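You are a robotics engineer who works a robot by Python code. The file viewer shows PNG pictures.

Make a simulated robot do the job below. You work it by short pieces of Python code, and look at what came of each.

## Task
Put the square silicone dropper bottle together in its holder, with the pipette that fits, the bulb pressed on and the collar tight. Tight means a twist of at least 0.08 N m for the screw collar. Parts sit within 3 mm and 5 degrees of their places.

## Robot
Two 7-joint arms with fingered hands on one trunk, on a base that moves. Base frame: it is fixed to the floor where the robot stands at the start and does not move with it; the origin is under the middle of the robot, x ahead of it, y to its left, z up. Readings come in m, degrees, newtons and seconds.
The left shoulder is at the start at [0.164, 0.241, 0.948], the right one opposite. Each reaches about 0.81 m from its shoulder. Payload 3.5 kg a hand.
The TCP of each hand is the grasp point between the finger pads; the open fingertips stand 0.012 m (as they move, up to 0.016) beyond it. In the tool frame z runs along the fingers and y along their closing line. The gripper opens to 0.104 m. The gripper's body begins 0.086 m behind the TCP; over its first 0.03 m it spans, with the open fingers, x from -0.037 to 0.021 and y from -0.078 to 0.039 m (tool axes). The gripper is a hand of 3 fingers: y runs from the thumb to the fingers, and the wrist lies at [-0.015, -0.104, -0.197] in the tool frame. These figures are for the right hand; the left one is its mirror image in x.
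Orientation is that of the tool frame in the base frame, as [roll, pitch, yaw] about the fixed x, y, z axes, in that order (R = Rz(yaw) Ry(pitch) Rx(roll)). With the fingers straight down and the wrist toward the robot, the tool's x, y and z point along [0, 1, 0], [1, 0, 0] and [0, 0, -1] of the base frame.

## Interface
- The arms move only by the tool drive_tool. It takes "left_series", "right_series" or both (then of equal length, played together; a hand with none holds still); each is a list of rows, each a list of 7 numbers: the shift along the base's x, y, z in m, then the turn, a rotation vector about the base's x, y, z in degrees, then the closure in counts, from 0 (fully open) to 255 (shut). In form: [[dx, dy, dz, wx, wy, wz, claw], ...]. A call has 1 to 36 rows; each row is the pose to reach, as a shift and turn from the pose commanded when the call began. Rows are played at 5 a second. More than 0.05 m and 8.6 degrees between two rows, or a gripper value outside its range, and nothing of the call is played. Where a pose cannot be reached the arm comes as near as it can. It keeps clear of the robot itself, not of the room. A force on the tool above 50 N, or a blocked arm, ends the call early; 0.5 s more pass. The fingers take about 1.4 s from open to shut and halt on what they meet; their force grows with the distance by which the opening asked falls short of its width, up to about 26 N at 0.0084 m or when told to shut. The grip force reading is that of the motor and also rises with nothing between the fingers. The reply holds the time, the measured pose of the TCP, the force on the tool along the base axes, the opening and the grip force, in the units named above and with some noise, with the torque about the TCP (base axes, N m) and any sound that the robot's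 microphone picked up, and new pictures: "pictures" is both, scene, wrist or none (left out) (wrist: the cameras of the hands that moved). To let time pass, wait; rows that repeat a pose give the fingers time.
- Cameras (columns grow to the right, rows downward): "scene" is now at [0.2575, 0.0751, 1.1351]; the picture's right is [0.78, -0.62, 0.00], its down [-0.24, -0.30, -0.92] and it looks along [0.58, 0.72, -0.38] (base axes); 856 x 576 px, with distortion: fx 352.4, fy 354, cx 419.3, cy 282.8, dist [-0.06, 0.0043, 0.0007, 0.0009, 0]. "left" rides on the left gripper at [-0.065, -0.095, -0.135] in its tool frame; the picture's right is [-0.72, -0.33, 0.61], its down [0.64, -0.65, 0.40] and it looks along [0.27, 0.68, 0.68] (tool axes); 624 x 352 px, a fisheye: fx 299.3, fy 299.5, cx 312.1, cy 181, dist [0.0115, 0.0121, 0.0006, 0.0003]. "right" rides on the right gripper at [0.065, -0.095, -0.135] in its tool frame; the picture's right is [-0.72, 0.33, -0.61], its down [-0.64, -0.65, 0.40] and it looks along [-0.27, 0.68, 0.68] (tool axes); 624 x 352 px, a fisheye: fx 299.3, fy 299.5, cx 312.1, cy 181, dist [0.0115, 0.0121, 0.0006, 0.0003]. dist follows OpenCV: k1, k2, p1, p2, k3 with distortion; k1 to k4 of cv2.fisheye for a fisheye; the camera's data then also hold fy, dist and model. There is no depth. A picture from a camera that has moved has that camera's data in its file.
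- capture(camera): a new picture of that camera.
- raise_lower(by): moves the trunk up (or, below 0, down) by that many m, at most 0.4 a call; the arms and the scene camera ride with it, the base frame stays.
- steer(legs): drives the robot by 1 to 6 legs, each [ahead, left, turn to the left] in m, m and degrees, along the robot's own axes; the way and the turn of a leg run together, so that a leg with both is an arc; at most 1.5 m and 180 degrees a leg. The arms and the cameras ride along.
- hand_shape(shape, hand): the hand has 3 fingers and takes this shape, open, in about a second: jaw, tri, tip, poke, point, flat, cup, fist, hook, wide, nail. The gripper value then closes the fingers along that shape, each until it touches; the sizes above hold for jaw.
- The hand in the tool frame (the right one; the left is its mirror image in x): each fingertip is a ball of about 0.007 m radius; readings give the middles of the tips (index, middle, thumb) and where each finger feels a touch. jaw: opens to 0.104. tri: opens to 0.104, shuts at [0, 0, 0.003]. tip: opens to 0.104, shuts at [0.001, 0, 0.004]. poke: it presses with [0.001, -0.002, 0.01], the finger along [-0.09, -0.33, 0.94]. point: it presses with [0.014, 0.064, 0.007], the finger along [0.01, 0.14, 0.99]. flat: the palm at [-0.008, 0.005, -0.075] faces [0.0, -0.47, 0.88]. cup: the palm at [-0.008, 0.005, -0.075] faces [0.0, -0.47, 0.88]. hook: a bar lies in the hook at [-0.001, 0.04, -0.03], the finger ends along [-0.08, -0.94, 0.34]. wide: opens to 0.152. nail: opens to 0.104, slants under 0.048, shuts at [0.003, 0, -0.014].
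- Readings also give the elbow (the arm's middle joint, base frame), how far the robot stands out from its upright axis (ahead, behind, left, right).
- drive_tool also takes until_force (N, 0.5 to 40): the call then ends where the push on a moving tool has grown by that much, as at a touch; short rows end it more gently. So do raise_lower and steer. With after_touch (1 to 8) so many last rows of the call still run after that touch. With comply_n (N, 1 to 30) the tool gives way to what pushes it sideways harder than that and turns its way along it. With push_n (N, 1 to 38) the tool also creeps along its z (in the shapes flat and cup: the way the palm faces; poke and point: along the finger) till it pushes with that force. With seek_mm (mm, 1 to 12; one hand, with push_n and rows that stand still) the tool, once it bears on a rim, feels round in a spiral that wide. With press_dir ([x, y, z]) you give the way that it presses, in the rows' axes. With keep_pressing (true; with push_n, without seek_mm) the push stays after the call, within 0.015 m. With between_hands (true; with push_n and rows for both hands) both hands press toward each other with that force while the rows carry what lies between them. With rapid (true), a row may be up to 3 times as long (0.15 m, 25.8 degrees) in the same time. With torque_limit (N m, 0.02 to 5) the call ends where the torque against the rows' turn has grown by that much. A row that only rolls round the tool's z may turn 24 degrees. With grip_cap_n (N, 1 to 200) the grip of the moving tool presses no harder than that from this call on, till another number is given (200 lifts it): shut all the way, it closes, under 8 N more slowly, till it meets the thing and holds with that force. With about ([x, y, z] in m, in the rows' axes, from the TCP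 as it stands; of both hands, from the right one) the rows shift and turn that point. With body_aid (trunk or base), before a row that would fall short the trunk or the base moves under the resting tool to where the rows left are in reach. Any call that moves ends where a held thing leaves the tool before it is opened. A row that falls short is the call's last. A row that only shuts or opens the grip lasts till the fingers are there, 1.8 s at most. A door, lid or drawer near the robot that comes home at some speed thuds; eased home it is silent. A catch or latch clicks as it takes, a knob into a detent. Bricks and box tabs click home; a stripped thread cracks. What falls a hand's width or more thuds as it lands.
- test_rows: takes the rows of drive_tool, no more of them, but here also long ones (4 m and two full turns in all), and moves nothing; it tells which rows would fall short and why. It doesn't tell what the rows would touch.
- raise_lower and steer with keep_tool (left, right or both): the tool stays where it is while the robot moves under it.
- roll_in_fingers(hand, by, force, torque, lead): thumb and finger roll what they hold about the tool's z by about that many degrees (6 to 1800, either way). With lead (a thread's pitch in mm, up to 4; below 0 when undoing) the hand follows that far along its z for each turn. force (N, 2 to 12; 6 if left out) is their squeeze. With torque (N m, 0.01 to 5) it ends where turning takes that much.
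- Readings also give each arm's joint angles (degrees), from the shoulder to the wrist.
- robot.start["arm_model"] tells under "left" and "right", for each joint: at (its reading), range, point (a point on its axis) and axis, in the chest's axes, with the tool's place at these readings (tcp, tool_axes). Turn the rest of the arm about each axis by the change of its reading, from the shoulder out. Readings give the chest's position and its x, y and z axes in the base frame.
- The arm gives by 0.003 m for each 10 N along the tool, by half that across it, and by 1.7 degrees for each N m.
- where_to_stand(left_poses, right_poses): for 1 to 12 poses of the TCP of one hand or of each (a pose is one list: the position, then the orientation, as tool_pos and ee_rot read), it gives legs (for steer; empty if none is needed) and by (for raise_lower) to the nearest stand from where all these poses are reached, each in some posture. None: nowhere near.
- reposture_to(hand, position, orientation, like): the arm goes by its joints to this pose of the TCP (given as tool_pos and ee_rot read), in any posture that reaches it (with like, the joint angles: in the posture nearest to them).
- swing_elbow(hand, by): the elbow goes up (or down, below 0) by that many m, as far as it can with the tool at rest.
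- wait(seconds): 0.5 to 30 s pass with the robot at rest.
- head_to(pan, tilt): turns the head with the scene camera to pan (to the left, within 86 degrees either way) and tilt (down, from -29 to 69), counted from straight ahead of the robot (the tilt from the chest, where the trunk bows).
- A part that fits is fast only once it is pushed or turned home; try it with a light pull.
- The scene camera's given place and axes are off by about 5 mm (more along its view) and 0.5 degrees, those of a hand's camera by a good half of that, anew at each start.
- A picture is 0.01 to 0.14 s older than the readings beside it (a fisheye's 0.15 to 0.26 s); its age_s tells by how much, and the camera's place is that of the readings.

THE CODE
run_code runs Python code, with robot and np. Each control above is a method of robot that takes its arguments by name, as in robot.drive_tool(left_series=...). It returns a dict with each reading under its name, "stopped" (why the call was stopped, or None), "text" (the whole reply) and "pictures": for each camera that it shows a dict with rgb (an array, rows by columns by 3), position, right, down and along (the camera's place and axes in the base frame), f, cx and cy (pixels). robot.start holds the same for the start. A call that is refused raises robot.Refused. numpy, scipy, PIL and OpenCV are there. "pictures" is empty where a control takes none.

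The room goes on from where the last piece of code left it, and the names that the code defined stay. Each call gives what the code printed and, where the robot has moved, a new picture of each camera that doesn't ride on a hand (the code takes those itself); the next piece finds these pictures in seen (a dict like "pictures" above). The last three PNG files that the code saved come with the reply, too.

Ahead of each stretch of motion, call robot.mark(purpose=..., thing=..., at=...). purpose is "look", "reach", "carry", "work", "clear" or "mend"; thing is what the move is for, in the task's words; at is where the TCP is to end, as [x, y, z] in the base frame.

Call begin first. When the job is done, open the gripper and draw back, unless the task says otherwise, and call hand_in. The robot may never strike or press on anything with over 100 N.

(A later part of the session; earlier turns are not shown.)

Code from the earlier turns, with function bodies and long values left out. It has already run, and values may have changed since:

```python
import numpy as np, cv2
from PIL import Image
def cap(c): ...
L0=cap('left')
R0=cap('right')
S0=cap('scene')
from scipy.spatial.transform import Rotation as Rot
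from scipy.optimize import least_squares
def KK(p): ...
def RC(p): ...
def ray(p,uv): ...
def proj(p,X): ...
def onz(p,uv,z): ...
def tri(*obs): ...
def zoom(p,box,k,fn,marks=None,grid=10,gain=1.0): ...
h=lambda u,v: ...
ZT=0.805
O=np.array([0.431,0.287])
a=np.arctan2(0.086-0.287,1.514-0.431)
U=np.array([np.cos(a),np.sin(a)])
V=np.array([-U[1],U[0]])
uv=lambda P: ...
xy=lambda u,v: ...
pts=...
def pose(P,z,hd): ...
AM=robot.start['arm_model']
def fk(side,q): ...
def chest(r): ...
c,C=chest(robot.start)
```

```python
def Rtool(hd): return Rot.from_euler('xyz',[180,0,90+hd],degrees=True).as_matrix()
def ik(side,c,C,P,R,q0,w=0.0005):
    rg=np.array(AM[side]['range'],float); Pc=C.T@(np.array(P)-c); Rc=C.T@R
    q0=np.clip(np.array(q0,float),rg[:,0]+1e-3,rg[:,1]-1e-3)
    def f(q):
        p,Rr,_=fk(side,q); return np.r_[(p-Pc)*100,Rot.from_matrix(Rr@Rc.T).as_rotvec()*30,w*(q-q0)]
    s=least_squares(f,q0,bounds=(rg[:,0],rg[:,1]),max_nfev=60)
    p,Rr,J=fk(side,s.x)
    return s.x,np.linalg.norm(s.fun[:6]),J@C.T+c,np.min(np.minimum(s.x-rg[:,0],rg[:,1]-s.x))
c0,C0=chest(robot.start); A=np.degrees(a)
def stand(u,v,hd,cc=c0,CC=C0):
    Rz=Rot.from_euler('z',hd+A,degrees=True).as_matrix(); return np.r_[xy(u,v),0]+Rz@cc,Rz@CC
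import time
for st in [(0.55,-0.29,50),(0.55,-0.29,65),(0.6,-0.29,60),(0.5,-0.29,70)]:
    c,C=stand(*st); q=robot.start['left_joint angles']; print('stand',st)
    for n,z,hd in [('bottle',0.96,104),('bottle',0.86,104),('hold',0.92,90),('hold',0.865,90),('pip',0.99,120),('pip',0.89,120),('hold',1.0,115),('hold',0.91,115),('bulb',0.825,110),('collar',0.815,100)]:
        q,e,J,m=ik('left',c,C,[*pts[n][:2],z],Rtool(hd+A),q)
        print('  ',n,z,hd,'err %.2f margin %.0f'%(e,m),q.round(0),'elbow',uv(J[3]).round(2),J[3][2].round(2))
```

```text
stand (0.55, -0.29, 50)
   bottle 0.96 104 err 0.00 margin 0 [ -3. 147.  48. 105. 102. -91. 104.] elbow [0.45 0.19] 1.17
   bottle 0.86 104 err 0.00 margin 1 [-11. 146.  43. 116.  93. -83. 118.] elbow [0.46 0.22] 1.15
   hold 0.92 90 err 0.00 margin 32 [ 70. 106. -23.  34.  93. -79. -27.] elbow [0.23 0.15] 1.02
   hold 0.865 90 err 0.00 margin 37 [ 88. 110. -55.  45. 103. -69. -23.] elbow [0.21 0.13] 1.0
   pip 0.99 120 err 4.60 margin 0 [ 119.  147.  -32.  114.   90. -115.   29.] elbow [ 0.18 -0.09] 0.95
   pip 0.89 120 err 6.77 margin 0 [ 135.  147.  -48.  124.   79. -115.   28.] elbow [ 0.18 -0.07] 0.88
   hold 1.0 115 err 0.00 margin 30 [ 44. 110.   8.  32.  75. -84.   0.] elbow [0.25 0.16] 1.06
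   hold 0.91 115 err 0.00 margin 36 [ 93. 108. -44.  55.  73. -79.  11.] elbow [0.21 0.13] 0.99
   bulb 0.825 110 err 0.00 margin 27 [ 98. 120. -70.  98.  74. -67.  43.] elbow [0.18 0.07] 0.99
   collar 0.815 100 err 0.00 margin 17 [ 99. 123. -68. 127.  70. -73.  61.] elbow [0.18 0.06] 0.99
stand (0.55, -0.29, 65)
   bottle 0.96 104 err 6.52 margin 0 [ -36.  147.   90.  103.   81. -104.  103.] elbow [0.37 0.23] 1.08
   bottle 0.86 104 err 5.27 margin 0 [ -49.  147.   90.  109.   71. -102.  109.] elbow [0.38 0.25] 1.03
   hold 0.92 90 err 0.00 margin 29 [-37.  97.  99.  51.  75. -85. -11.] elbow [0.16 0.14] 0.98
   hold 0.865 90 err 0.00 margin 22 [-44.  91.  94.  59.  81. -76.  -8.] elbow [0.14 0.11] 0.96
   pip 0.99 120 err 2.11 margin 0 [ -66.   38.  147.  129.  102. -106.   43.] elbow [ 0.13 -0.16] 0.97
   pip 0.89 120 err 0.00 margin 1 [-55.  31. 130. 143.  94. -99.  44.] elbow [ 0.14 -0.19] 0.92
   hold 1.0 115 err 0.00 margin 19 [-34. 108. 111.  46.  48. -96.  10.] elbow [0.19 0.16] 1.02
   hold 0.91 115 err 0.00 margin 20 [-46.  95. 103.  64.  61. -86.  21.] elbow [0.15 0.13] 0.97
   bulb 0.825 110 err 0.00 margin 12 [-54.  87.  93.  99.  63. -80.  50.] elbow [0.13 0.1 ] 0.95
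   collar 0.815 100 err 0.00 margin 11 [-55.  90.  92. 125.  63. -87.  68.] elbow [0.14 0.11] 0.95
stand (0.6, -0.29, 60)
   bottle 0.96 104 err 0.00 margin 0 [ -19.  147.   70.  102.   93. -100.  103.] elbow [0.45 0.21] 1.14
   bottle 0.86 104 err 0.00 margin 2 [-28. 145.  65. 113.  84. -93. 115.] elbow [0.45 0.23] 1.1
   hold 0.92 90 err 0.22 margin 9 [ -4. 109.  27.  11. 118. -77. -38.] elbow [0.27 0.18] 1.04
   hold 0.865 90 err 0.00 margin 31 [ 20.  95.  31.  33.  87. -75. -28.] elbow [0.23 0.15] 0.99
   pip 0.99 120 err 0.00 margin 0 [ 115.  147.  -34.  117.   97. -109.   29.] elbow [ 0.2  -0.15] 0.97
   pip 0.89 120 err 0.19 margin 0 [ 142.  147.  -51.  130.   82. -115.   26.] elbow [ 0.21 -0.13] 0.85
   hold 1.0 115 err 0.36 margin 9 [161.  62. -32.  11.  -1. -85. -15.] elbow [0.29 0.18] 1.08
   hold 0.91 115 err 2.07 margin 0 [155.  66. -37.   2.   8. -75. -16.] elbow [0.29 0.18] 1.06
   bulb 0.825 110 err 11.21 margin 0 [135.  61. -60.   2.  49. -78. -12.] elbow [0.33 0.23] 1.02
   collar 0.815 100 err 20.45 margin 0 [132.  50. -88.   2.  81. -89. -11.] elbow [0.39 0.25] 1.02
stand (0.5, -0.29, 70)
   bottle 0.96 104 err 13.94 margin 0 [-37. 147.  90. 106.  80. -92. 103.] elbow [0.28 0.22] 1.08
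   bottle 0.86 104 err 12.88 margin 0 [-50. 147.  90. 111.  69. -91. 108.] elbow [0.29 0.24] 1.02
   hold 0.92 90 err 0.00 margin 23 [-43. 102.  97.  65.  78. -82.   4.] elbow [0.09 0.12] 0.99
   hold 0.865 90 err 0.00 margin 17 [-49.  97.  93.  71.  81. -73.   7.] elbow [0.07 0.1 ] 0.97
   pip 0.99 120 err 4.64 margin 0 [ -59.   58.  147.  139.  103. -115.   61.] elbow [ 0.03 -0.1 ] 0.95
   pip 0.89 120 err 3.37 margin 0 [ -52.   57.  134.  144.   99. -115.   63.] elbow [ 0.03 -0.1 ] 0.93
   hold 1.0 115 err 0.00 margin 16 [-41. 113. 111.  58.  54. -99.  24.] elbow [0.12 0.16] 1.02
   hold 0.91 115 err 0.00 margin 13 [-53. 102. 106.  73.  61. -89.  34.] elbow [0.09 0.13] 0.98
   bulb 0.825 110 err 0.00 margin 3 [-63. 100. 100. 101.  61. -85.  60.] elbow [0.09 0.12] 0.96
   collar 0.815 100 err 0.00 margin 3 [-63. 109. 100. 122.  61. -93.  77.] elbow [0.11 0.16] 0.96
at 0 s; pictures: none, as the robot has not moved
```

```python
for d in ([0.3,-0.17,-0.25],[0.42,-0.17,-0.25],[0.46,-0.17,-0.25],[0.3,-0.17,0.1],[0.3,-0.17,0.2],[0.25,-0.17,0.3],[0.25,-0.17,0.5],[0.35,-0.17,0.3]):
    r=robot.test_rows(left_series=[[*d,0,0,0,0]]); print(d,r['text'])
```

```text
[0.3, -0.17, -0.25] every row is in reach
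left fingertips at the last pose, as now bent (base frame): [[0.752, 0.233, 0.876], [0.753, 0.25, 0.875], [0.635, 0.239, 0.877]]
[0.42, -0.17, -0.25] left hand would fall short: row 1 (row 1: joint 2 at its end (1 is at the shoulder); short by 0.053 m and 0.0 degrees; another posture of the arm reaches the last pose; with body_aid the robot looks for a place from which the rows are in reach)
left fingertips at the last pose, as now bent (base frame): [[0.872, 0.233, 0.876], [0.873, 0.25, 0.875], [0.755, 0.239, 0.877]]
[0.46, -0.17, -0.25] left hand would fall short: row 1 (row 1: joint 2 at its end (1 is at the shoulder); short by 0.101 m and 0.0 degrees; no clear posture reaches the last pose from here; it does with the base 0.1 m ahead and 0.0 to the left; it does with the tool turned by [21.0, -21.0, 0.0] degrees about the base axes; with body_aid the robot looks for a place from which the rows are in reach)
left fingertips at the last pose, as now bent (base frame): [[0.912, 0.233, 0.876], [0.913, 0.25, 0.875], [0.795, 0.239, 0.877]]
[0.3, -0.17, 0.1] left hand would fall short: row 1 (row 1: joint 2 at its end (1 is at the shoulder); short by 0.134 m and 0.0 degrees; the last pose is in reach with the trunk moved by 0.2 m; with body_aid the robot looks for a place from which the rows are in reach)
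left fingertips at the last pose, as now bent (base frame): [[0.752, 0.233, 1.226], [0.753, 0.25, 1.225], [0.635, 0.239, 1.227]]
[0.3, -0.17, 0.2] left hand would fall short: row 1 (row 1: joint 2 at its end (1 is at the shoulder); short by 0.209 m and 0.0 degrees; the last pose is in reach with the trunk moved by 0.4 m; with body_aid the robot looks for a place from which the rows are in reach)
left fingertips at the last pose, as now bent (base frame): [[0.752, 0.233, 1.326], [0.753, 0.25, 1.325], [0.635, 0.239, 1.327]]
[0.25, -0.17, 0.3] left hand would fall short: row 1 (row 1: joint 2, 6 at its end (1 is at the shoulder); short by 0.256 m and 0.0 degrees; the last pose is in reach with the trunk moved by 0.4 m; with body_aid the robot looks for a place from which the rows are in reach)
left fingertips at the last pose, as now bent (base frame): [[0.702, 0.233, 1.426], [0.703, 0.25, 1.425], [0.585, 0.239, 1.427]]
[0.25, -0.17, 0.5] left hand would fall short: row 1 (row 1: joint 2, 6 at its end (1 is at the shoulder); short by 0.431 m and 0.0 degrees; the last pose is in reach with the trunk moved by 0.6 m; with body_aid the robot looks for a place from which the rows are in reach)
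left fingertips at the last pose, as now bent (base frame): [[0.702, 0.233, 1.626], [0.703, 0.25, 1.625], [0.585, 0.239, 1.627]]
[0.35, -0.17, 0.3] left hand would fall short: row 1 (row 1: joint 2 at its end (1 is at the shoulder); short by 0.317 m and 0.0 degrees; no clear posture reaches the last pose from here; it does with the base 0.2 m ahead and 0.0 to the left and the trunk moved by 0.3; with body_aid the robot looks for a place from which the rows are in reach)
left fingertips at the last pose, as now bent (base frame): [[0.802, 0.233, 1.426], [0.803, 0.25, 1.425], [0.685, 0.239, 1.427]]
at 0 s; pictures: scene
```

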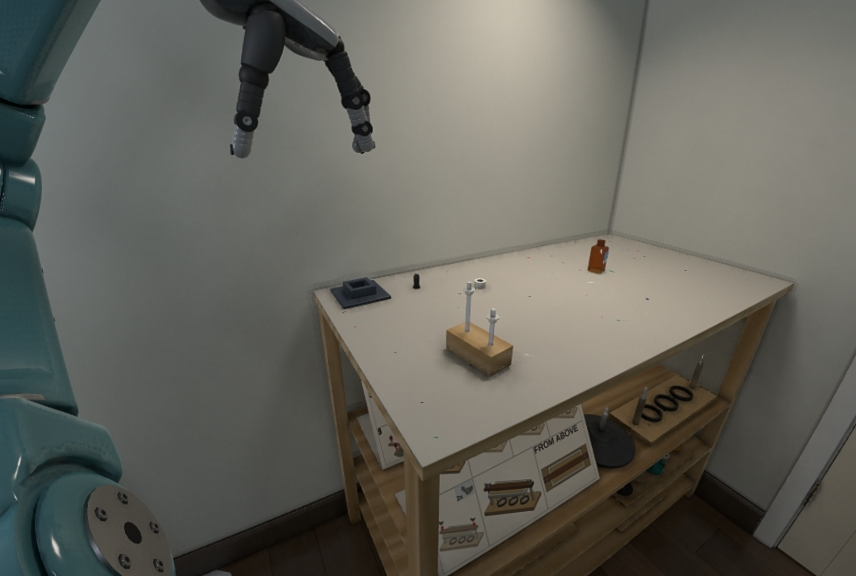

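```python
# analytic-ish scoring: sweep the elbow swivel by seeded IK
def ikbest(side,c,C,P,R,seeds):
    rg=np.array(AM[side]['range'],float); mid=rg.mean(1); hw=(rg[:,1]-rg[:,0])/2
    Pc=C.T@(np.array(P)-c); Rc=C.T@R; best=None
    for q0 in seeds:
        def f(q):
            p,Rr,_=fk(side,q); return np.r_[(p-Pc)*100,Rot.from_matrix(Rr@Rc.T).as_rotvec()*30,0.1*((q-mid)/hw)**3]
        s=least_squares(f,np.clip(q0,rg[:,0]+1,rg[:,1]-1),bounds=(rg[:,0],rg[:,1]),max_nfev=25)
        e=np.linalg.norm(s.fun[:6]); m=np.min(np.minimum(s.x-rg[:,0],rg[:,1]-s.x))
        if best is None or (e<0.1,m)>(best[1]<0.1,best[3]): best=(s.x,e,fk(side,s.x)[2]@C.T+c,m)
    return best
c2=np.array([0.075,0,1.152]); C2=Rot.from_euler('y',12,degrees=True).as_matrix()
seeds=[np.array([60,60,-40,70,80,-60,0.])]
t0=time.time()
for st in [(0.5,-0.29,50),(0.45,-0.29,65),(0.5,-0.29,35)]:
    c,C=stand(*st,c2,C2); print('stand',st,'shoulder',uv(C@np.array([0.02,0.2405,0])+c).round(2))
    for n,z,hd in [('bottle',0.96,14),('bottle',0.86,14),('bottle',0.86,104),('hold',0.92,90),('hold',0.865,90),('pip',0.99,100),('pip',0.89,100),('hold',1.0,110),('hold',0.91,110),('bulb',0.825,100),('collar',0.815,90)]:
        q,e,J,m=ikbest('left',c,C,[*pts[n][:2],z],Rtool(hd+A),seeds)
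        print('  ',n,z,hd,'err %.2f margin %.0f'%(e,m),q.round(0),'elbow',uv(J[3]).round(2),J[3][2].round(2))
print(time.time()-t0)
```

```text
stand (0.5, -0.29, 50) shoulder [ 0.38 -0.06]
   bottle 0.96 14 err 0.00 margin 49 [ 86.  50. -65.  93.  78. -66.   4.] elbow [0.35 0.23] 1.1
   bottle 0.86 14 err 0.00 margin 54 [ 72.  48. -63.  90.  70. -57.   1.] elbow [0.35 0.22] 1.05
   bottle 0.86 104 err 0.00 margin 23 [  98.   30. -101.   88.   53.  -92.  116.] elbow [0.45 0.23] 1.12
   hold 0.92 90 err 0.00 margin 42 [ -4.  65.  58.  63.  55. -73. -11.] elbow [0.15 0.11] 1.04
   hold 0.865 90 err 0.01 margin 41 [-25.  69.  51.  60.  73. -55.  -7.] elbow [0.13 0.09] 1.07
   pip 0.99 100 err 5.33 margin 0 [ 141.  147.  -70.  144.   78. -115.   30.] elbow [ 0.11 -0.09] 1.01
   pip 0.89 100 err 1.43 margin 0 [  36.  147. -116.  144.  -53.  -31.  169.] elbow [ 0.16 -0.03] 1.36
   hold 1.0 110 err 0.00 margin 29 [  2.  70.  57.  70.  40. -86.  13.] elbow [0.15 0.13] 1.07
   hold 0.91 110 err 0.00 margin 43 [-10.  64.  54.  70.  44. -72.  19.] elbow [0.14 0.1 ] 1.04
   bulb 0.825 100 err 0.00 margin 43 [ 20. 104. -51.  91.  55. -27.  80.] elbow [0.15 0.14] 1.2
   collar 0.815 90 err 0.00 margin 30 [  1. 103. -29. 114.  34. -43. 101.] elbow [0.17 0.15] 1.2
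stand (0.45, -0.29, 65) shoulder [ 0.27 -0.1 ]
   bottle 0.96 14 err 0.00 margin 36 [ 96.  13. -75.  58.  83. -62.  -8.] elbow [0.36 0.19] 1.12
   bottle 0.86 14 err 0.00 margin 34 [ 86.  11. -76.  54.  79. -53. -12.] elbow [0.37 0.17] 1.07
   bottle 0.86 104 err 0.00 margin 13 [ 91. -10. -88.  41.  42. -86.  94.] elbow [0.46 0.12] 1.09
   hold 0.92 90 err 0.00 margin 52 [ 48.  72. -21.  69.  63. -63.  13.] elbow [0.05 0.09] 1.08
   hold 0.865 90 err 0.00 margin 60 [ 43.  70. -24.  67.  63. -55.  13.] elbow [0.05 0.09] 1.06
   pip 0.99 100 err 6.70 margin 0 [ 87. 133. -66. 144.  85. -67.  52.] elbow [-0.02 -0.16] 1.21
   pip 0.89 100 err 6.59 margin 0 [ 59. 127. -87. 144.  35. -36.  88.] elbow [-0.01 -0.1 ] 1.26
   hold 1.0 110 err 0.00 margin 37 [ 75.  75. -44.  73.  54. -78.  38.] elbow [0.05 0.11] 1.12
   hold 0.91 110 err 0.00 margin 47 [ 53.  72. -32.  74.  50. -68.  42.] elbow [0.05 0.1 ] 1.08
   bulb 0.825 100 err 0.00 margin 54 [ 57.  67. -54.  86.  43. -61.  60.] elbow [0.07 0.11] 1.06
   collar 0.815 90 err 0.00 margin 41 [ 58.  59. -59. 103.  33. -72.  70.] elbow [0.11 0.13] 1.04
stand (0.5, -0.29, 35) shoulder [ 0.44 -0.04]
   bottle 0.96 14 err 0.00 margin 37 [ 61.  75. -40. 107.  80. -65.   6.] elbow [0.34 0.25] 1.1
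   bottle 0.86 14 err 0.00 margin 39 [ 42.  71. -36. 105.  71. -54.   5.] elbow [0.34 0.24] 1.06
   bottle 0.86 104 err 0.00 margin 14 [  86.   57.  -86.  106.   46. -101.  117.] elbow [0.45 0.26] 1.1
   hold 0.92 90 err 0.00 margin 35 [-17.  59. 100.  53.  41. -80. -29.] elbow [0.23 0.15] 1.04
   hold 0.865 90 err 0.00 margin 16 [  86.  115. -117.   49.  148.  -32.  -37.] elbow [0.19 0.13] 1.16
   pip 0.99 100 err 14.26 margin 0 [ 135.  147.  -60.  119.   70. -115.   15.] elbow [ 0.16 -0.01] 1.03
   pip 0.89 100 err 2.88 margin 0 [  42.  147. -142.  141.  -59.  -43.  172.] elbow [0.22 0.03] 1.35
   hold 1.0 110 err 0.00 margin 25 [ 54.  66.  88.  63. -24. -90. -36.] elbow [0.33 0.23] 1.08
   hold 0.91 110 err 4.80 margin 0 [-44.  84.  28.   2. 132. -56. -23.] elbow [0.27 0.21] 1.12
   bulb 0.825 100 err 0.01 margin 30 [ -2. 117. -76.  90. 124.  15.  40.] elbow [0.31 0.21] 1.26
   collar 0.815 90 err 0.00 margin 27 [ 46. 117. -88. 117.  21. -32. 116.] elbow [0.23 0.16] 1.24
3.8707127571105957
at 0 s; pictures: none, as the robot has not moved
```

```python
c2=np.array([0.06,0,1.2]); C2=Rot.from_euler('y',9,degrees=True).as_matrix()
for st in [(-0.1,-0.28,20),(-0.05,-0.285,30),(-0.14,-0.26,10.5)]:
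    c,C=stand(*st,c2,C2); print('stand',st,'shoulder',uv(C@np.array([0.02,0.2405,0])+c).round(2))
    for n,z,hd in [('hold',0.92,90),('hold',0.865,90),('pip',0.98,10),('pip',0.89,10),('pip',0.98,-20),('pip',0.98,30),('hold',1.0,45),('hold',0.91,45),('bulb',0.825,45),('collar',0.815,40)]:
        q,e,J,m=ikbest('left',c,C,[*pts[n][:2],z],Rtool(hd+A),seeds)
        print('  ',n,z,hd,'err %.2f margin %.0f'%(e,m),q.round(0),'elbow',uv(J[3]).round(2),J[3][2].round(2))
for st in [(0.3,-0.3,20),(0.33,-0.3,30)]:
    c,C=stand(*st,c2,C2); print('stand',st,'shoulder',uv(C@np.array([0.02,0.2405,0])+c).round(2))
    for n,z,hd in [('bottle',0.96,14),('bottle',0.86,14),('hold',0.92,90),('hold',0.865,90)]:
        q,e,J,m=ikbest('left',c,C,[*pts[n][:2],z],Rtool(hd+A),seeds)
        print('  ',n,z,hd,'err %.2f margin %.0f'%(e,m),q.round(0),'elbow',uv(J[3]).round(2),J[3][2].round(2))
```

```text
stand (-0.1, -0.28, 20) shoulder [-0.11 -0.03]
   hold 0.92 90 err 0.00 margin 43 [ 31.  87. -34.  92.  49. -72.  84.] elbow [-0.18  0.27] 1.17
   hold 0.865 90 err 0.00 margin 49 [ 36.  83. -46.  88.  44. -66.  89.] elbow [-0.17  0.27] 1.15
   pip 0.98 10 err 0.43 margin 0 [ 74.  84. -69. 144.  56. -67.  56.] elbow [-0.16  0.27] 1.18
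   pip 0.89 10 err 0.00 margin 4 [ 32.  78. -47. 140.  34. -61.  58.] elbow [-0.16  0.26] 1.13
   pip 0.98 -20 err 0.00 margin 9 [ 37.  87. -31. 135.  81. -53.   9.] elbow [-0.18  0.27] 1.18
   pip 0.98 30 err 1.59 margin 0 [ 82.  76. -77. 144.  51. -84.  79.] elbow [-0.11  0.28] 1.17
   hold 1.0 45 err 0.00 margin 42 [ -6.  72.  36.  90.  63. -73.  14.] elbow [-0.2   0.25] 1.11
   hold 0.91 45 err 0.00 margin 49 [ 30.  98. -47.  87.  80. -30.  29.] elbow [-0.2   0.26] 1.22
   bulb 0.825 45 err 0.00 margin 68 [ 45.  64. -44.  70.  53. -45.  33.] elbow [-0.1   0.26] 1.09
   collar 0.815 40 err 0.00 margin 50 [ 61.  42. -50.  52.  43. -49.  30.] elbow [0.02 0.22] 1.06
stand (-0.05, -0.285, 30) shoulder [-0.1  -0.04]
   hold 0.92 90 err 0.00 margin 39 [ 50.  75. -45.  90.  43. -76.  76.] elbow [-0.18  0.25] 1.14
   hold 0.865 90 err 0.00 margin 46 [ 49.  73. -52.  86.  40. -69.  81.] elbow [-0.17  0.25] 1.12
   pip 0.98 10 err 0.29 margin 0 [ 69.  76. -62. 144.  57. -69.  50.] elbow [-0.17  0.26] 1.16
   pip 0.89 10 err 0.00 margin 4 [ 40.  72. -54. 140.  37. -63.  50.] elbow [-0.18  0.24] 1.11
   pip 0.98 -20 err 0.00 margin 9 [ 52.  77. -43. 135.  81. -60.   4.] elbow [-0.18  0.25] 1.15
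   pip 0.98 30 err 1.59 margin 0 [ 87.  69. -82. 144.  51. -82.  76.] elbow [-0.12  0.26] 1.17
   hold 1.0 45 err 0.00 margin 48 [ 25.  77.  -3.  87.  69. -67.  14.] elbow [-0.21  0.24] 1.14
   hold 0.91 45 err 0.00 margin 59 [ 31.  82. -30.  85.  72. -46.  19.] elbow [-0.21  0.24] 1.15
   bulb 0.825 45 err 0.00 margin 65 [ 52.  55. -48.  67.  51. -47.  26.] elbow [-0.1   0.24] 1.07
   collar 0.815 40 err 0.00 margin 49 [ 65.  34. -55.  51.  44. -49.  27.] elbow [0.02 0.21] 1.06
stand (-0.14, -0.26, 10.5) shoulder [-0.11 -0.01]
   hold 0.92 90 err 0.00 margin 45 [ 33. 102. -51.  97.  56. -61.  98.] elbow [-0.16  0.29] 1.24
   hold 0.865 90 err 0.00 margin 51 [ 27.  96. -51.  93.  50. -57. 103.] elbow [-0.15  0.29] 1.21
   pip 0.98 10 err 1.43 margin 0 [ 86.  91. -82. 144.  56. -66.  60.] elbow [-0.14  0.29] 1.2
   pip 0.89 10 err 0.00 margin 2 [ 24.  86. -43. 142.  30. -59.  71.] elbow [-0.13  0.29] 1.16
   pip 0.98 -20 err 0.00 margin 6 [ 46.  99. -46. 138.  78. -43.  17.] elbow [-0.16  0.29] 1.23
   pip 0.98 30 err 2.41 margin 0 [ 89.  81. -83. 144.  52. -85.  84.] elbow [-0.09  0.29] 1.19
   hold 1.0 45 err 0.01 margin 30 [-10.  59.  55.  95.  53. -85.  10.] elbow [-0.18  0.25] 1.07
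   hold 0.91 45 err 0.00 margin 35 [ 20. 112. -57.  93.  81. -13.  46.] elbow [-0.16  0.28] 1.29
   bulb 0.825 45 err 0.00 margin 69 [ 34.  76. -44.  75.  55. -39.  46.] elbow [-0.1   0.28] 1.12
   collar 0.815 40 err 0.00 margin 57 [ 55.  52. -49.  59.  44. -49.  39.] elbow [0.01 0.24] 1.07
stand (0.3, -0.3, 20) shoulder [ 0.29 -0.05]
   bottle 0.96 14 err 0.00 margin 54 [ 67.  62. -50.  80.  70. -61.   6.] elbow [0.34 0.24] 1.13
   bottle 0.86 14 err 0.00 margin 65 [ 54.  57. -46.  74.  66. -50.   3.] elbow [0.34 0.23] 1.08
   hold 0.92 90 err 0.01 margin 20 [  56.  127. -109.   83.  124.   -9.   12.] elbow [0.09 0.15] 1.3
   hold 0.865 90 err 0.00 margin 26 [  68.  121. -120.   78.  103.   -6.   30.] elbow [0.08 0.16] 1.25
stand (0.33, -0.3, 30) shoulder [ 0.28 -0.05]
   bottle 0.96 14 err 0.00 margin 54 [ 76.  51. -60.  76.  70. -61.   4.] elbow [0.34 0.24] 1.13
   bottle 0.86 14 err 0.00 margin 62 [ 62.  45. -51.  69.  63. -53.  -1.] elbow [0.35 0.21] 1.07
   hold 0.92 90 err 0.00 margin 28 [ 46. 119. -94.  83. 109. -11.  26.] elbow [0.08 0.15] 1.29
   hold 0.865 90 err 0.00 margin 35 [  46.  112. -100.   79.   99.   -4.   38.] elbow [0.09 0.17] 1.26
at 0 s; pictures: none, as the robot has not moved
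```

```python
print('bin',[uv(onz(R0,h(885,690),z)).round(2) for z in (0,0.3,0.5)])
LOG=[]
def show(r,side='left'):
    global last
    last=r; LOG.append(r)
    ks=['stopped','clock',side+'_tool_pos',side+'_ee_rot',side+'_force',side+'_ft_torque',side+'_gripper_width',side+'_finger_force',side+'_joint angles',side+'_elbow']
    print(' | '.join('%s %s'%(k.replace(side+'_',''),r.get(k)) for k in ks))
robot.mark(purpose='reach',thing='bottle',at=[0.3934,0.4085,1.1285])
r=robot.raise_lower(by=0.2,keep_tool='left'); print(r['text']); last=r
```

```text
bin [array([ 1.18, -2.06]), array([ 0.88, -1.6 ]), array([ 0.68, -1.3 ])]
clock: 3.7
left_tool_pos: [0.3933, 0.4085, 1.1282]
left_ee_rot: [-179.9, 0.0, 90.0]
left_force: [0.2, 0.0, -0.2]
left_ft_torque: [0.05, 0.05, -0.03]
left_gripper_width: 0.1037
left_finger_force: 0.1
left_shape: jaw
left_fingertips: [[-0.0065, 0.0584, 0.0028], [0.0104, 0.0586, 0.0037], [0.0, -0.0585, 0.0029]]
left_joint angles: [34.8, 83.1, 19.5, 123.2, 88.3, -99.8, 31.1]
left_elbow: [0.119, 0.5403, 1.1367]
right_tool_pos: [0.4716, 0.0328, 1.2793]
right_ee_rot: [179.8, 0.1, 90.0]
right_force: [-0.1, -0.9, 0.1]
right_ft_torque: [0.0, 0.03, -0.01]
right_gripper_width: 0.1037
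right_finger_force: 0.2
right_shape: jaw
right_fingertips: [[0.006, 0.0584, 0.0033], [-0.0107, 0.0594, 0.0044], [-0.0001, -0.0593, 0.0023]]
right_joint angles: [139.1, 2.3, -75.2, 71.7, -92.8, 104.8, -110.7]
right_elbow: [0.3125, -0.2238, 1.3459]
trunk travel left (down, up): [-0.25, 0.504]
robot x, y, heading: [-0.001, 0.0009, 0.3]
stands out: [0.548, 0.24, 0.609, 0.301]
chest position: [0.0622, 0.0012, 1.1551]
chest axes: [[0.9851, 0.0, -0.1722], [0.0, 1.0, 0.0], [0.1722, 0.0, 0.9851]]
head pan, tilt: [51.4, 22.4]
at 4 s; pictures: scene
```

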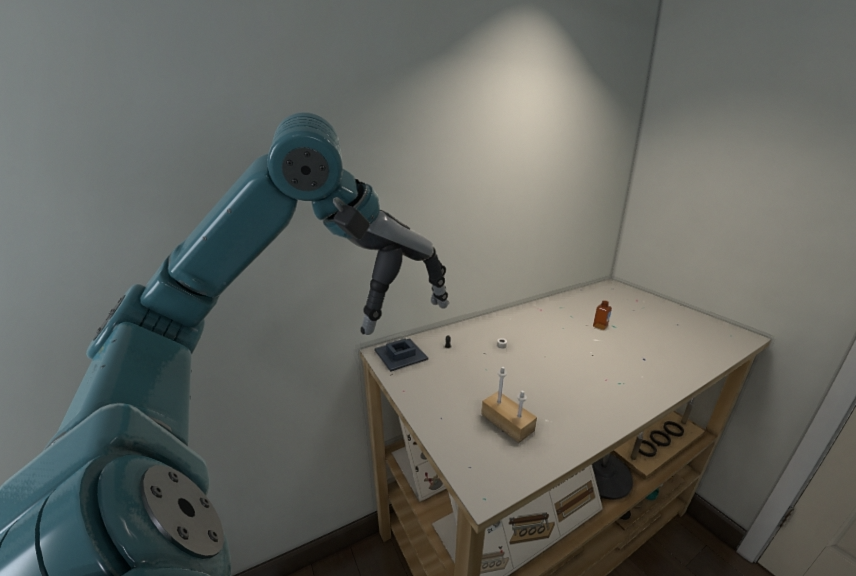

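```python
S1=seen['scene']; L1=cap('left')
def legs_to(u,v,r):
    x,y,hd=r['robot x, y, heading']; d=xy(u,v)-[x,y]; t=np.radians(hd)
    return [float(d[0]*np.cos(t)+d[1]*np.sin(t)),float(-d[0]*np.sin(t)+d[1]*np.cos(t))]
lg=legs_to(0.26,-0.315,last); print(lg)
robot.mark(purpose='reach',thing='bottle',at=[0.393+lg[0],0.4085+lg[1],1.128])
r=robot.steer(legs=[[*lg,0]]); print(r['text']); last=r
S2=cap('scene'); L2=cap('left'); R2=cap('right')
Image.fromarray(L2['rgb']).resize((1248,704),Image.LANCZOS).save('l.png')
Image.fromarray(R2['rgb']).resize((1248,704),Image.LANCZOS).save('r.png')
```

```text
[0.629772836633891, -0.07435417109457922]
clock: 7.6
left_tool_pos: [1.0417, 0.3334, 1.1299]
left_ee_rot: [-179.9, 0.0, 90.0]
left_force: [-0.3, -0.2, 0.0]
left_ft_torque: [-0.02, 0.01, 0.01]
left_gripper_width: 0.1037
left_finger_force: 0.0
left_shape: jaw
left_fingertips: [[-0.0065, 0.0584, 0.0028], [0.0104, 0.0586, 0.0037], [0.0, -0.0585, 0.0029]]
left_joint angles: [34.9, 83.3, 19.4, 123.1, 88.4, -99.7, 31.1]
left_elbow: [0.7644, 0.4654, 1.14]
right_tool_pos: [1.1191, -0.043, 1.2801]
right_ee_rot: [179.8, 0.1, 90.0]
right_force: [-0.5, 0.5, 0.9]
right_ft_torque: [0.0, -0.02, 0.01]
right_gripper_width: 0.1037
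right_finger_force: 0.1
right_shape: jaw
right_fingertips: [[0.006, 0.0584, 0.0033], [-0.0107, 0.0594, 0.0044], [-0.0001, -0.0593, 0.0023]]
right_joint angles: [139.1, 2.2, -75.2, 71.7, -92.8, 104.8, -110.7]
right_elbow: [0.9582, -0.2988, 1.3493]
trunk travel left (down, up): [-0.249, 0.505]
robot x, y, heading: [0.646, -0.0771, 0.1]
stands out: [0.548, 0.24, 0.609, 0.3]
chest position: [0.7094, -0.0748, 1.155]
chest axes: [[0.985, 0.0, -0.1724], [0.0, 1.0, 0.0], [0.1724, 0.0, 0.985]]
head pan, tilt: [51.4, 22.4]
at 8 s; pictures: scene, l.png, r.png
```

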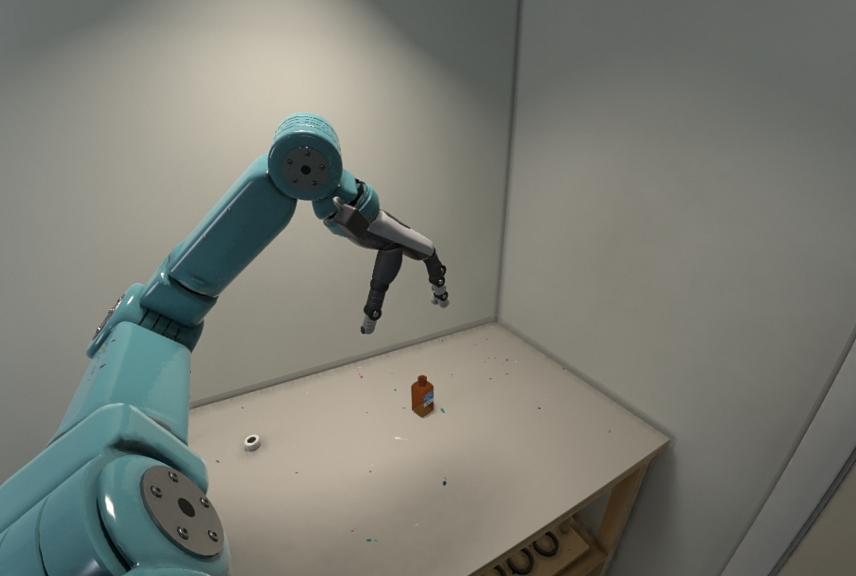

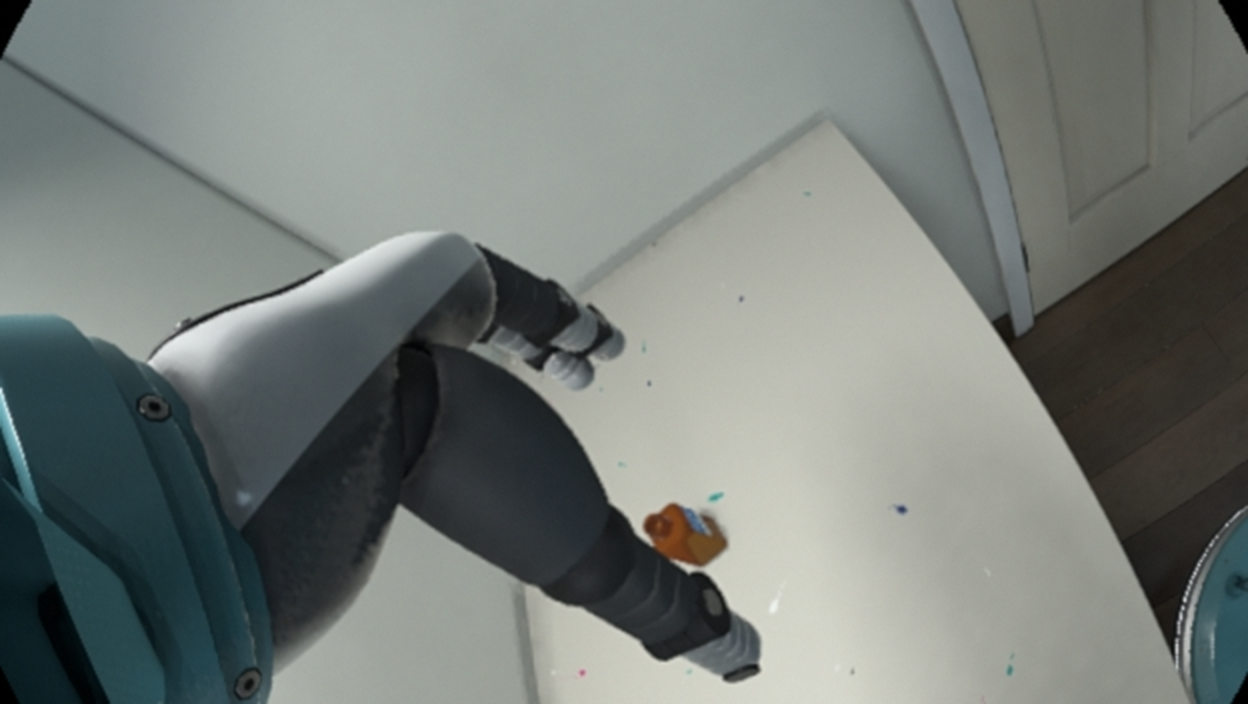

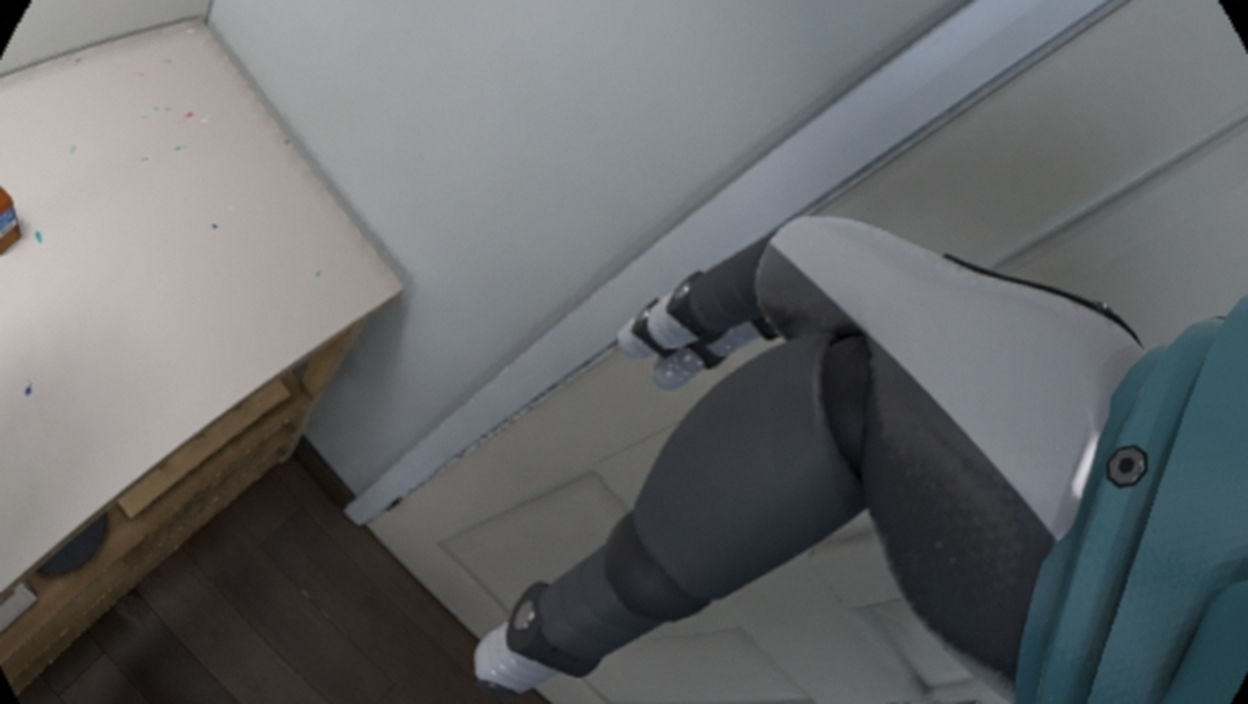

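```python
zoom(S2,(400,368,452,424),16,'a.png',gain=1.3)
zoom(L2,(312,238,372,292),16,'b.png',gain=1.2)
zoom(S2,(232,425,272,460),20,'c.png',gain=1.1)
```

```text
at 8 s; pictures: a.png, b.png, c.png
```

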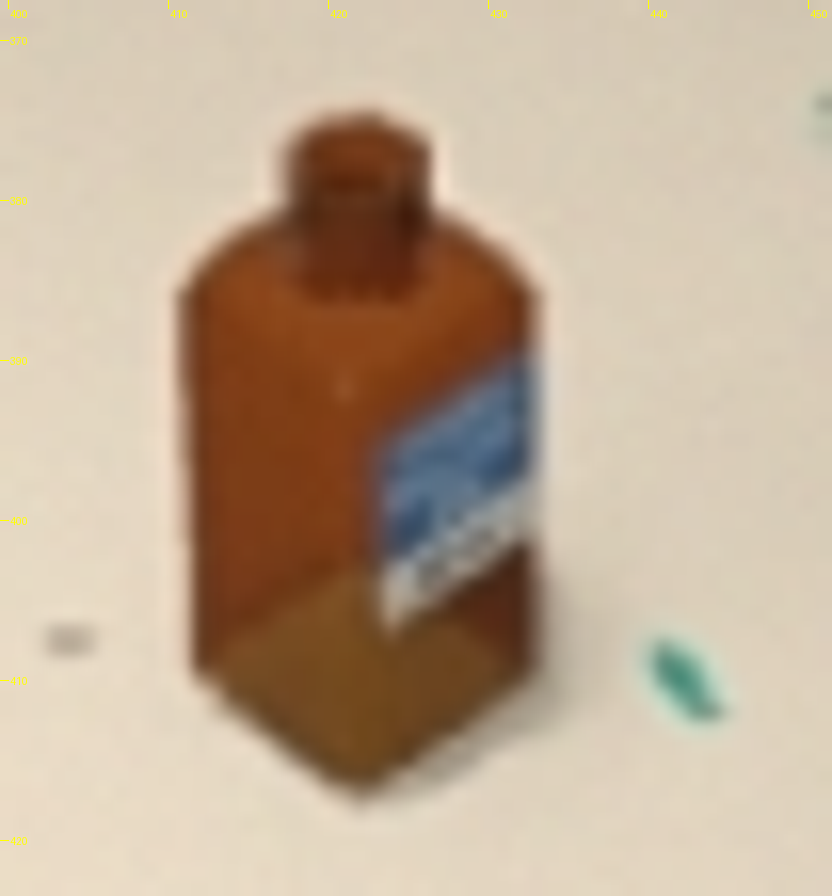

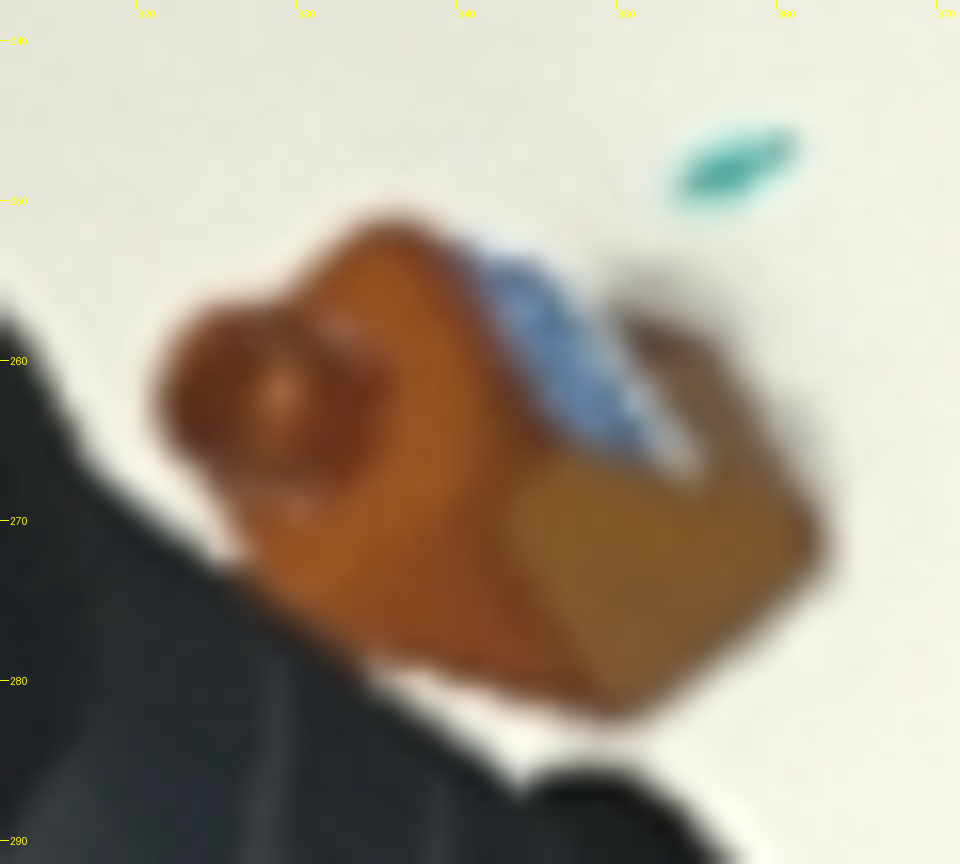

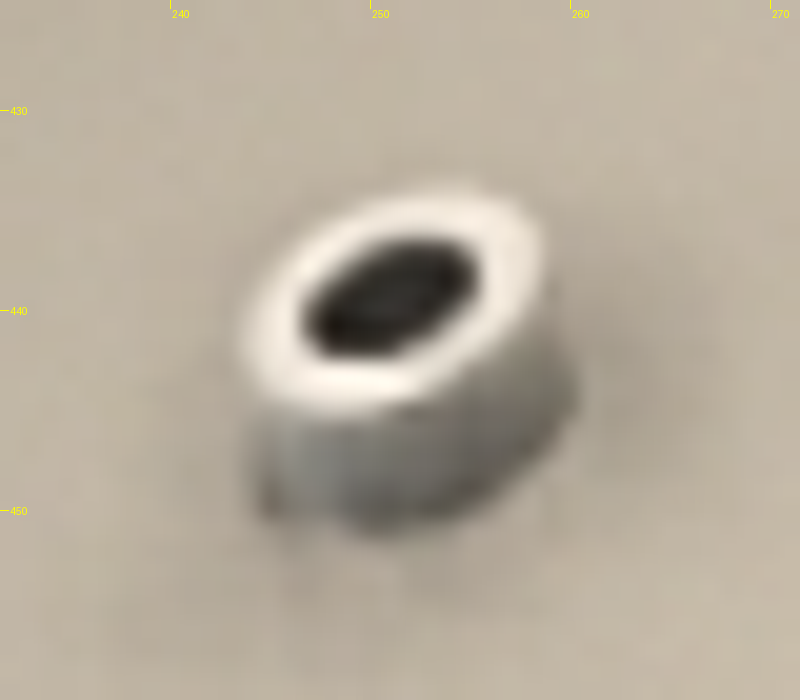

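```python
from scipy import ndimage as ndi
PICS={}
CAL={k:np.zeros(6) for k in 'SLR'}
PP={}
def corr(p,d):
    q=dict(p); R=RC(p); q['position']=p['position']+R@d[:3]; R2=R@Rot.from_rotvec(d[3:]).as_matrix()
    q['right'],q['down'],q['along']=R2.T; return q
def P_(name): return corr(PICS[name],CAL[name[0]]+PP.get(name,0))
def rays(p,uvs):
    a_=np.array(uvs,float).reshape(-1,1,2)
    if p['model']=='fisheye': n=cv2.fisheye.undistortPoints(a_,KK(p),np.array(p['dist'],float))[:,0]
    else: n=cv2.undistortPointsIter(a_,KK(p),np.array(p['dist'],float),None,None,(3,50,1e-9))[:,0]
    d=np.c_[n,np.ones(len(n))]@RC(p).T; return d/np.linalg.norm(d,axis=1)[:,None]
def onzs(p,uvs,z):
    d=rays(p,uvs); return p['position']+d*((z-p['position'][2])/d[:,2])[:,None]
def specks(name):
    p=P_(name); im=p['rgb'].astype(np.float32); bg=cv2.medianBlur(p['rgb'],15).astype(np.float32)
    dk=np.clip((bg-im)/(bg+5),0,None).max(2); ds=ndi.gaussian_filter(dk,0.7)
    lab,n=ndi.label(ds>0.06); out=[]
    for i,sl in enumerate(ndi.find_objects(lab)):
        m=lab[sl]==i+1
        if m.sum()<2 or max(m.shape)>22 or ds[sl][m].max()<0.09: continue
        y0,y1,x0,x1=sl[0].start-4,sl[0].stop+4,sl[1].start-4,sl[1].stop+4
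        if y0<0 or x0<0 or y1>im.shape[0] or x1>im.shape[1]: continue
        sub=im[y0:y1,x0:x1].mean(2); ring=np.r_[sub[0],sub[-1],sub[:,0],sub[:,-1]]
        if ring.mean()<95 or ring.std()>6: continue
        w=np.clip(ds[y0:y1,x0:x1]-0.04,0,None)*(lab[y0:y1,x0:x1]==i+1); cy,cx=ndi.center_of_mass(w)
        px=(cx+x0,cy+y0); d=ray(p,px)
        if d[2]>-0.2: continue
        X=onz(p,px,ZT); t=uv(X)
        if 0.005<t[0]<1.09 and 0.005<t[1]<0.53: out.append((px,X[:2]))
    return out
def bundle(tol=0.012,extra=None,verbose=True):
    global ZT,LM
    det=[(n,px,X) for n in PICS for px,X in specks(n)]
    cl=[]
    for n,px,X in sorted(det,key=lambda t:np.linalg.norm(np.r_[t[2],ZT]-PICS[t[0]]['position'])):
        ds=[np.linalg.norm(c['X']-X) if n not in c['o'] else 9 for c in cl]
        if ds and min(ds)<tol: cl[int(np.argmin(ds))]['o'][n]=px
        else: cl.append(dict(X=X,o={n:px}))
    cl=[c for c in cl if len(c['o'])>=2]; names=list(PICS)
    ob={n:([i for i,c in enumerate(cl) if n in c['o']],np.array([c['o'][n] for c in cl if n in c['o']])) for n in names}
    sg={'S':np.r_[.004,.004,.007,[.008]*3],'L':np.r_[.0025,.0025,.004,[.005]*3],'R':np.r_[.0025,.0025,.004,[.005]*3]}
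    sp=np.r_[[.0004]*3,[.001]*3]; N=len(names)
    def un(x): return {k:x[6*i:6*i+6]*sg[k] for i,k in enumerate('SLR')},0.805+x[18]*.005,{n:x[19+6*i:25+6*i]*sp for i,n in enumerate(names)},x[19+6*N:].reshape(-1,2)*.002+np.array([c['X'] for c in cl])
    def f(x,rob=True):
        cal,z,pp,X=un(x); X=np.c_[X,np.full(len(X),z)]; res=[]
        for n in names:
            if len(ob[n][0]): res.append((proj(corr(PICS[n],cal[n[0]]+pp[n]),X[ob[n][0]])-ob[n][1]).ravel()/0.3)
        res=np.concatenate(res)
        if not rob: return res*0.3
        res=np.sign(res)*np.sqrt(4*np.log1p(res**2/4))
        return np.r_[res,x[:19+6*N],extra(cal,z,pp) if extra else []]
    x0=np.zeros(19+6*N+2*len(cl))
    for i,k in enumerate('SLR'): x0[6*i:6*i+6]=CAL[k]/sg[k]
    x0[18]=(ZT-0.805)/.005
    s=least_squares(f,x0,max_nfev=30); cal,z,pp,X=un(s.x); CAL.update(cal); PP.update(pp); ZT=z; LM=X
    rr=f(s.x,False); cov=np.sqrt(np.diag(np.linalg.inv(s.jac.T@s.jac)))
    if verbose:
        print('landmarks',len(cl),{n:len(ob[n][0]) for n in names},'med res %.2f'%np.median(abs(rr)),'ZT %.4f +- %.4f'%(z,cov[18]*.005))
        for i,k in enumerate('SLR'): print(k,(cal[k][:3]*1000).round(1),np.degrees(cal[k][3:]).round(2),'sd',(cov[6*i:6*i+3]*sg[k][:3]*1000).round(1))
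PICS.update(S0=S0,L0=L0,R0=R0,S1=S1,L1=L1,S2=S2,L2=L2,R2=R2)
bundle(0.015); bundle(0.008)
```

```text
landmarks 20 {'S0': 10, 'L0': 7, 'R0': 4, 'S1': 12, 'L1': 5, 'S2': 14, 'L2': 9, 'R2': 6} med res 0.06 ZT 0.8001 +- 0.0021
S [-1.5  2.1  5.9] [-0.06  0.07  0.66] sd [2.  2.  2.3]
L [-1.4  0.  -4.1] [-0.13 -0.16  0.35] sd [1.9 1.9 2.3]
R [1.4 0.1 1.7] [ 0.12  0.   -0.08] sd [2.  1.9 2.4]
landmarks 18 {'S0': 11, 'L0': 7, 'R0': 4, 'S1': 13, 'L1': 5, 'S2': 14, 'L2': 9, 'R2': 6} med res 0.06 ZT 0.8000 +- 0.0021
S [-1.3  2.1  5.7] [-0.06  0.06  0.67] sd [2.  2.  2.3]
L [-1.4  0.1 -4.1] [-0.13 -0.15  0.35] sd [1.9 1.8 2.3]
R [1.5 0.  1.7] [ 0.11 -0.   -0.09] sd [2.  1.9 2.4]
at 8 s; pictures: none, as the robot has not moved
```

```python
def TR(r,side='left'): return np.array(r[side+'_tool_pos']),Rot.from_euler('xyz',r[side+'_ee_rot'],degrees=True).as_matrix()
def tips(r,side='left'):
    t,R=TR(r,side); return np.array(r[side+'_fingertips'])@R.T+t
def circ(c,rad,n=40,R=np.eye(3)):
    th=np.linspace(0,2*np.pi,n,endpoint=False); return np.array(c)+np.c_[rad*np.cos(th),rad*np.sin(th),0*th]@R.T
def ball(p,c,rad,n=30):
    d=c-p['position']; d/=np.linalg.norm(d); e=np.cross(d,[0.3,0.2,1]); e/=np.linalg.norm(e); return circ(c,rad,n,np.stack([e,np.cross(d,e),d],1))
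def sq(c,w,yaw,n=12):
    t=np.linspace(-1,1,n,endpoint=False); o=np.ones(n); Q=np.r_[np.c_[t,-o],np.c_[o,t],np.c_[-t,o],np.c_[-o,-t]]*w/2
    return np.array(c)+np.c_[Q,np.zeros(len(Q))]@Rot.from_euler('z',yaw,degrees=True).as_matrix().T
for n,pp in (('S2',[(411.4,409.6),(421.8,417.6),(433,409.2)]),('L2',[(350.3,283.2),(363.7,271.7),(356,259)])):
    X=onzs(P_(n),pp,ZT); print(X,(X[0]+X[2])/2,np.linalg.norm(np.diff(X,axis=0),axis=1),[np.degrees(np.arctan2(*d[1::-1])) for d in np.diff(X,axis=0)])
print(tri((P_('S2'),(421.6,377.7)),(P_('L2'),(326.8,262.3)),(P_('S0'),(601,239.8))))
p=P_('L2'); zoom(p,(260,140,400,352),5,'a.png',marks=np.vstack([proj(p,ball(p,t,.007)) for t in tips(last)]))
p=P_('S2'); zoom(p,(350,270,460,345),10,'b.png',marks=np.vstack([proj(p,ball(p,t,.007,16)) for t in tips(last)]),gain=1.5)
```

```text
[[1.1532 0.4795 0.8   ]
 [1.1555 0.447  0.8   ]
 [1.1899 0.4508 0.8   ]] [1.1715 0.4652 0.8   ] [0.0326 0.0346] [np.float64(-85.86915997044751), np.float64(6.427781427412236)]
[[1.1531 0.4797 0.8   ]
 [1.1564 0.4465 0.8   ]
 [1.1865 0.4484 0.8   ]] [1.1698 0.4641 0.8   ] [0.0334 0.0302] [np.float64(-84.36913364584575), np.float64(3.7582715106688354)]
(array([1.1689, 0.4634, 0.8855]), [[-0.2, 0.2], [-0.4, 0.0], [0.3, 0.1]])
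at 8 s; pictures: a.png, b.png
```

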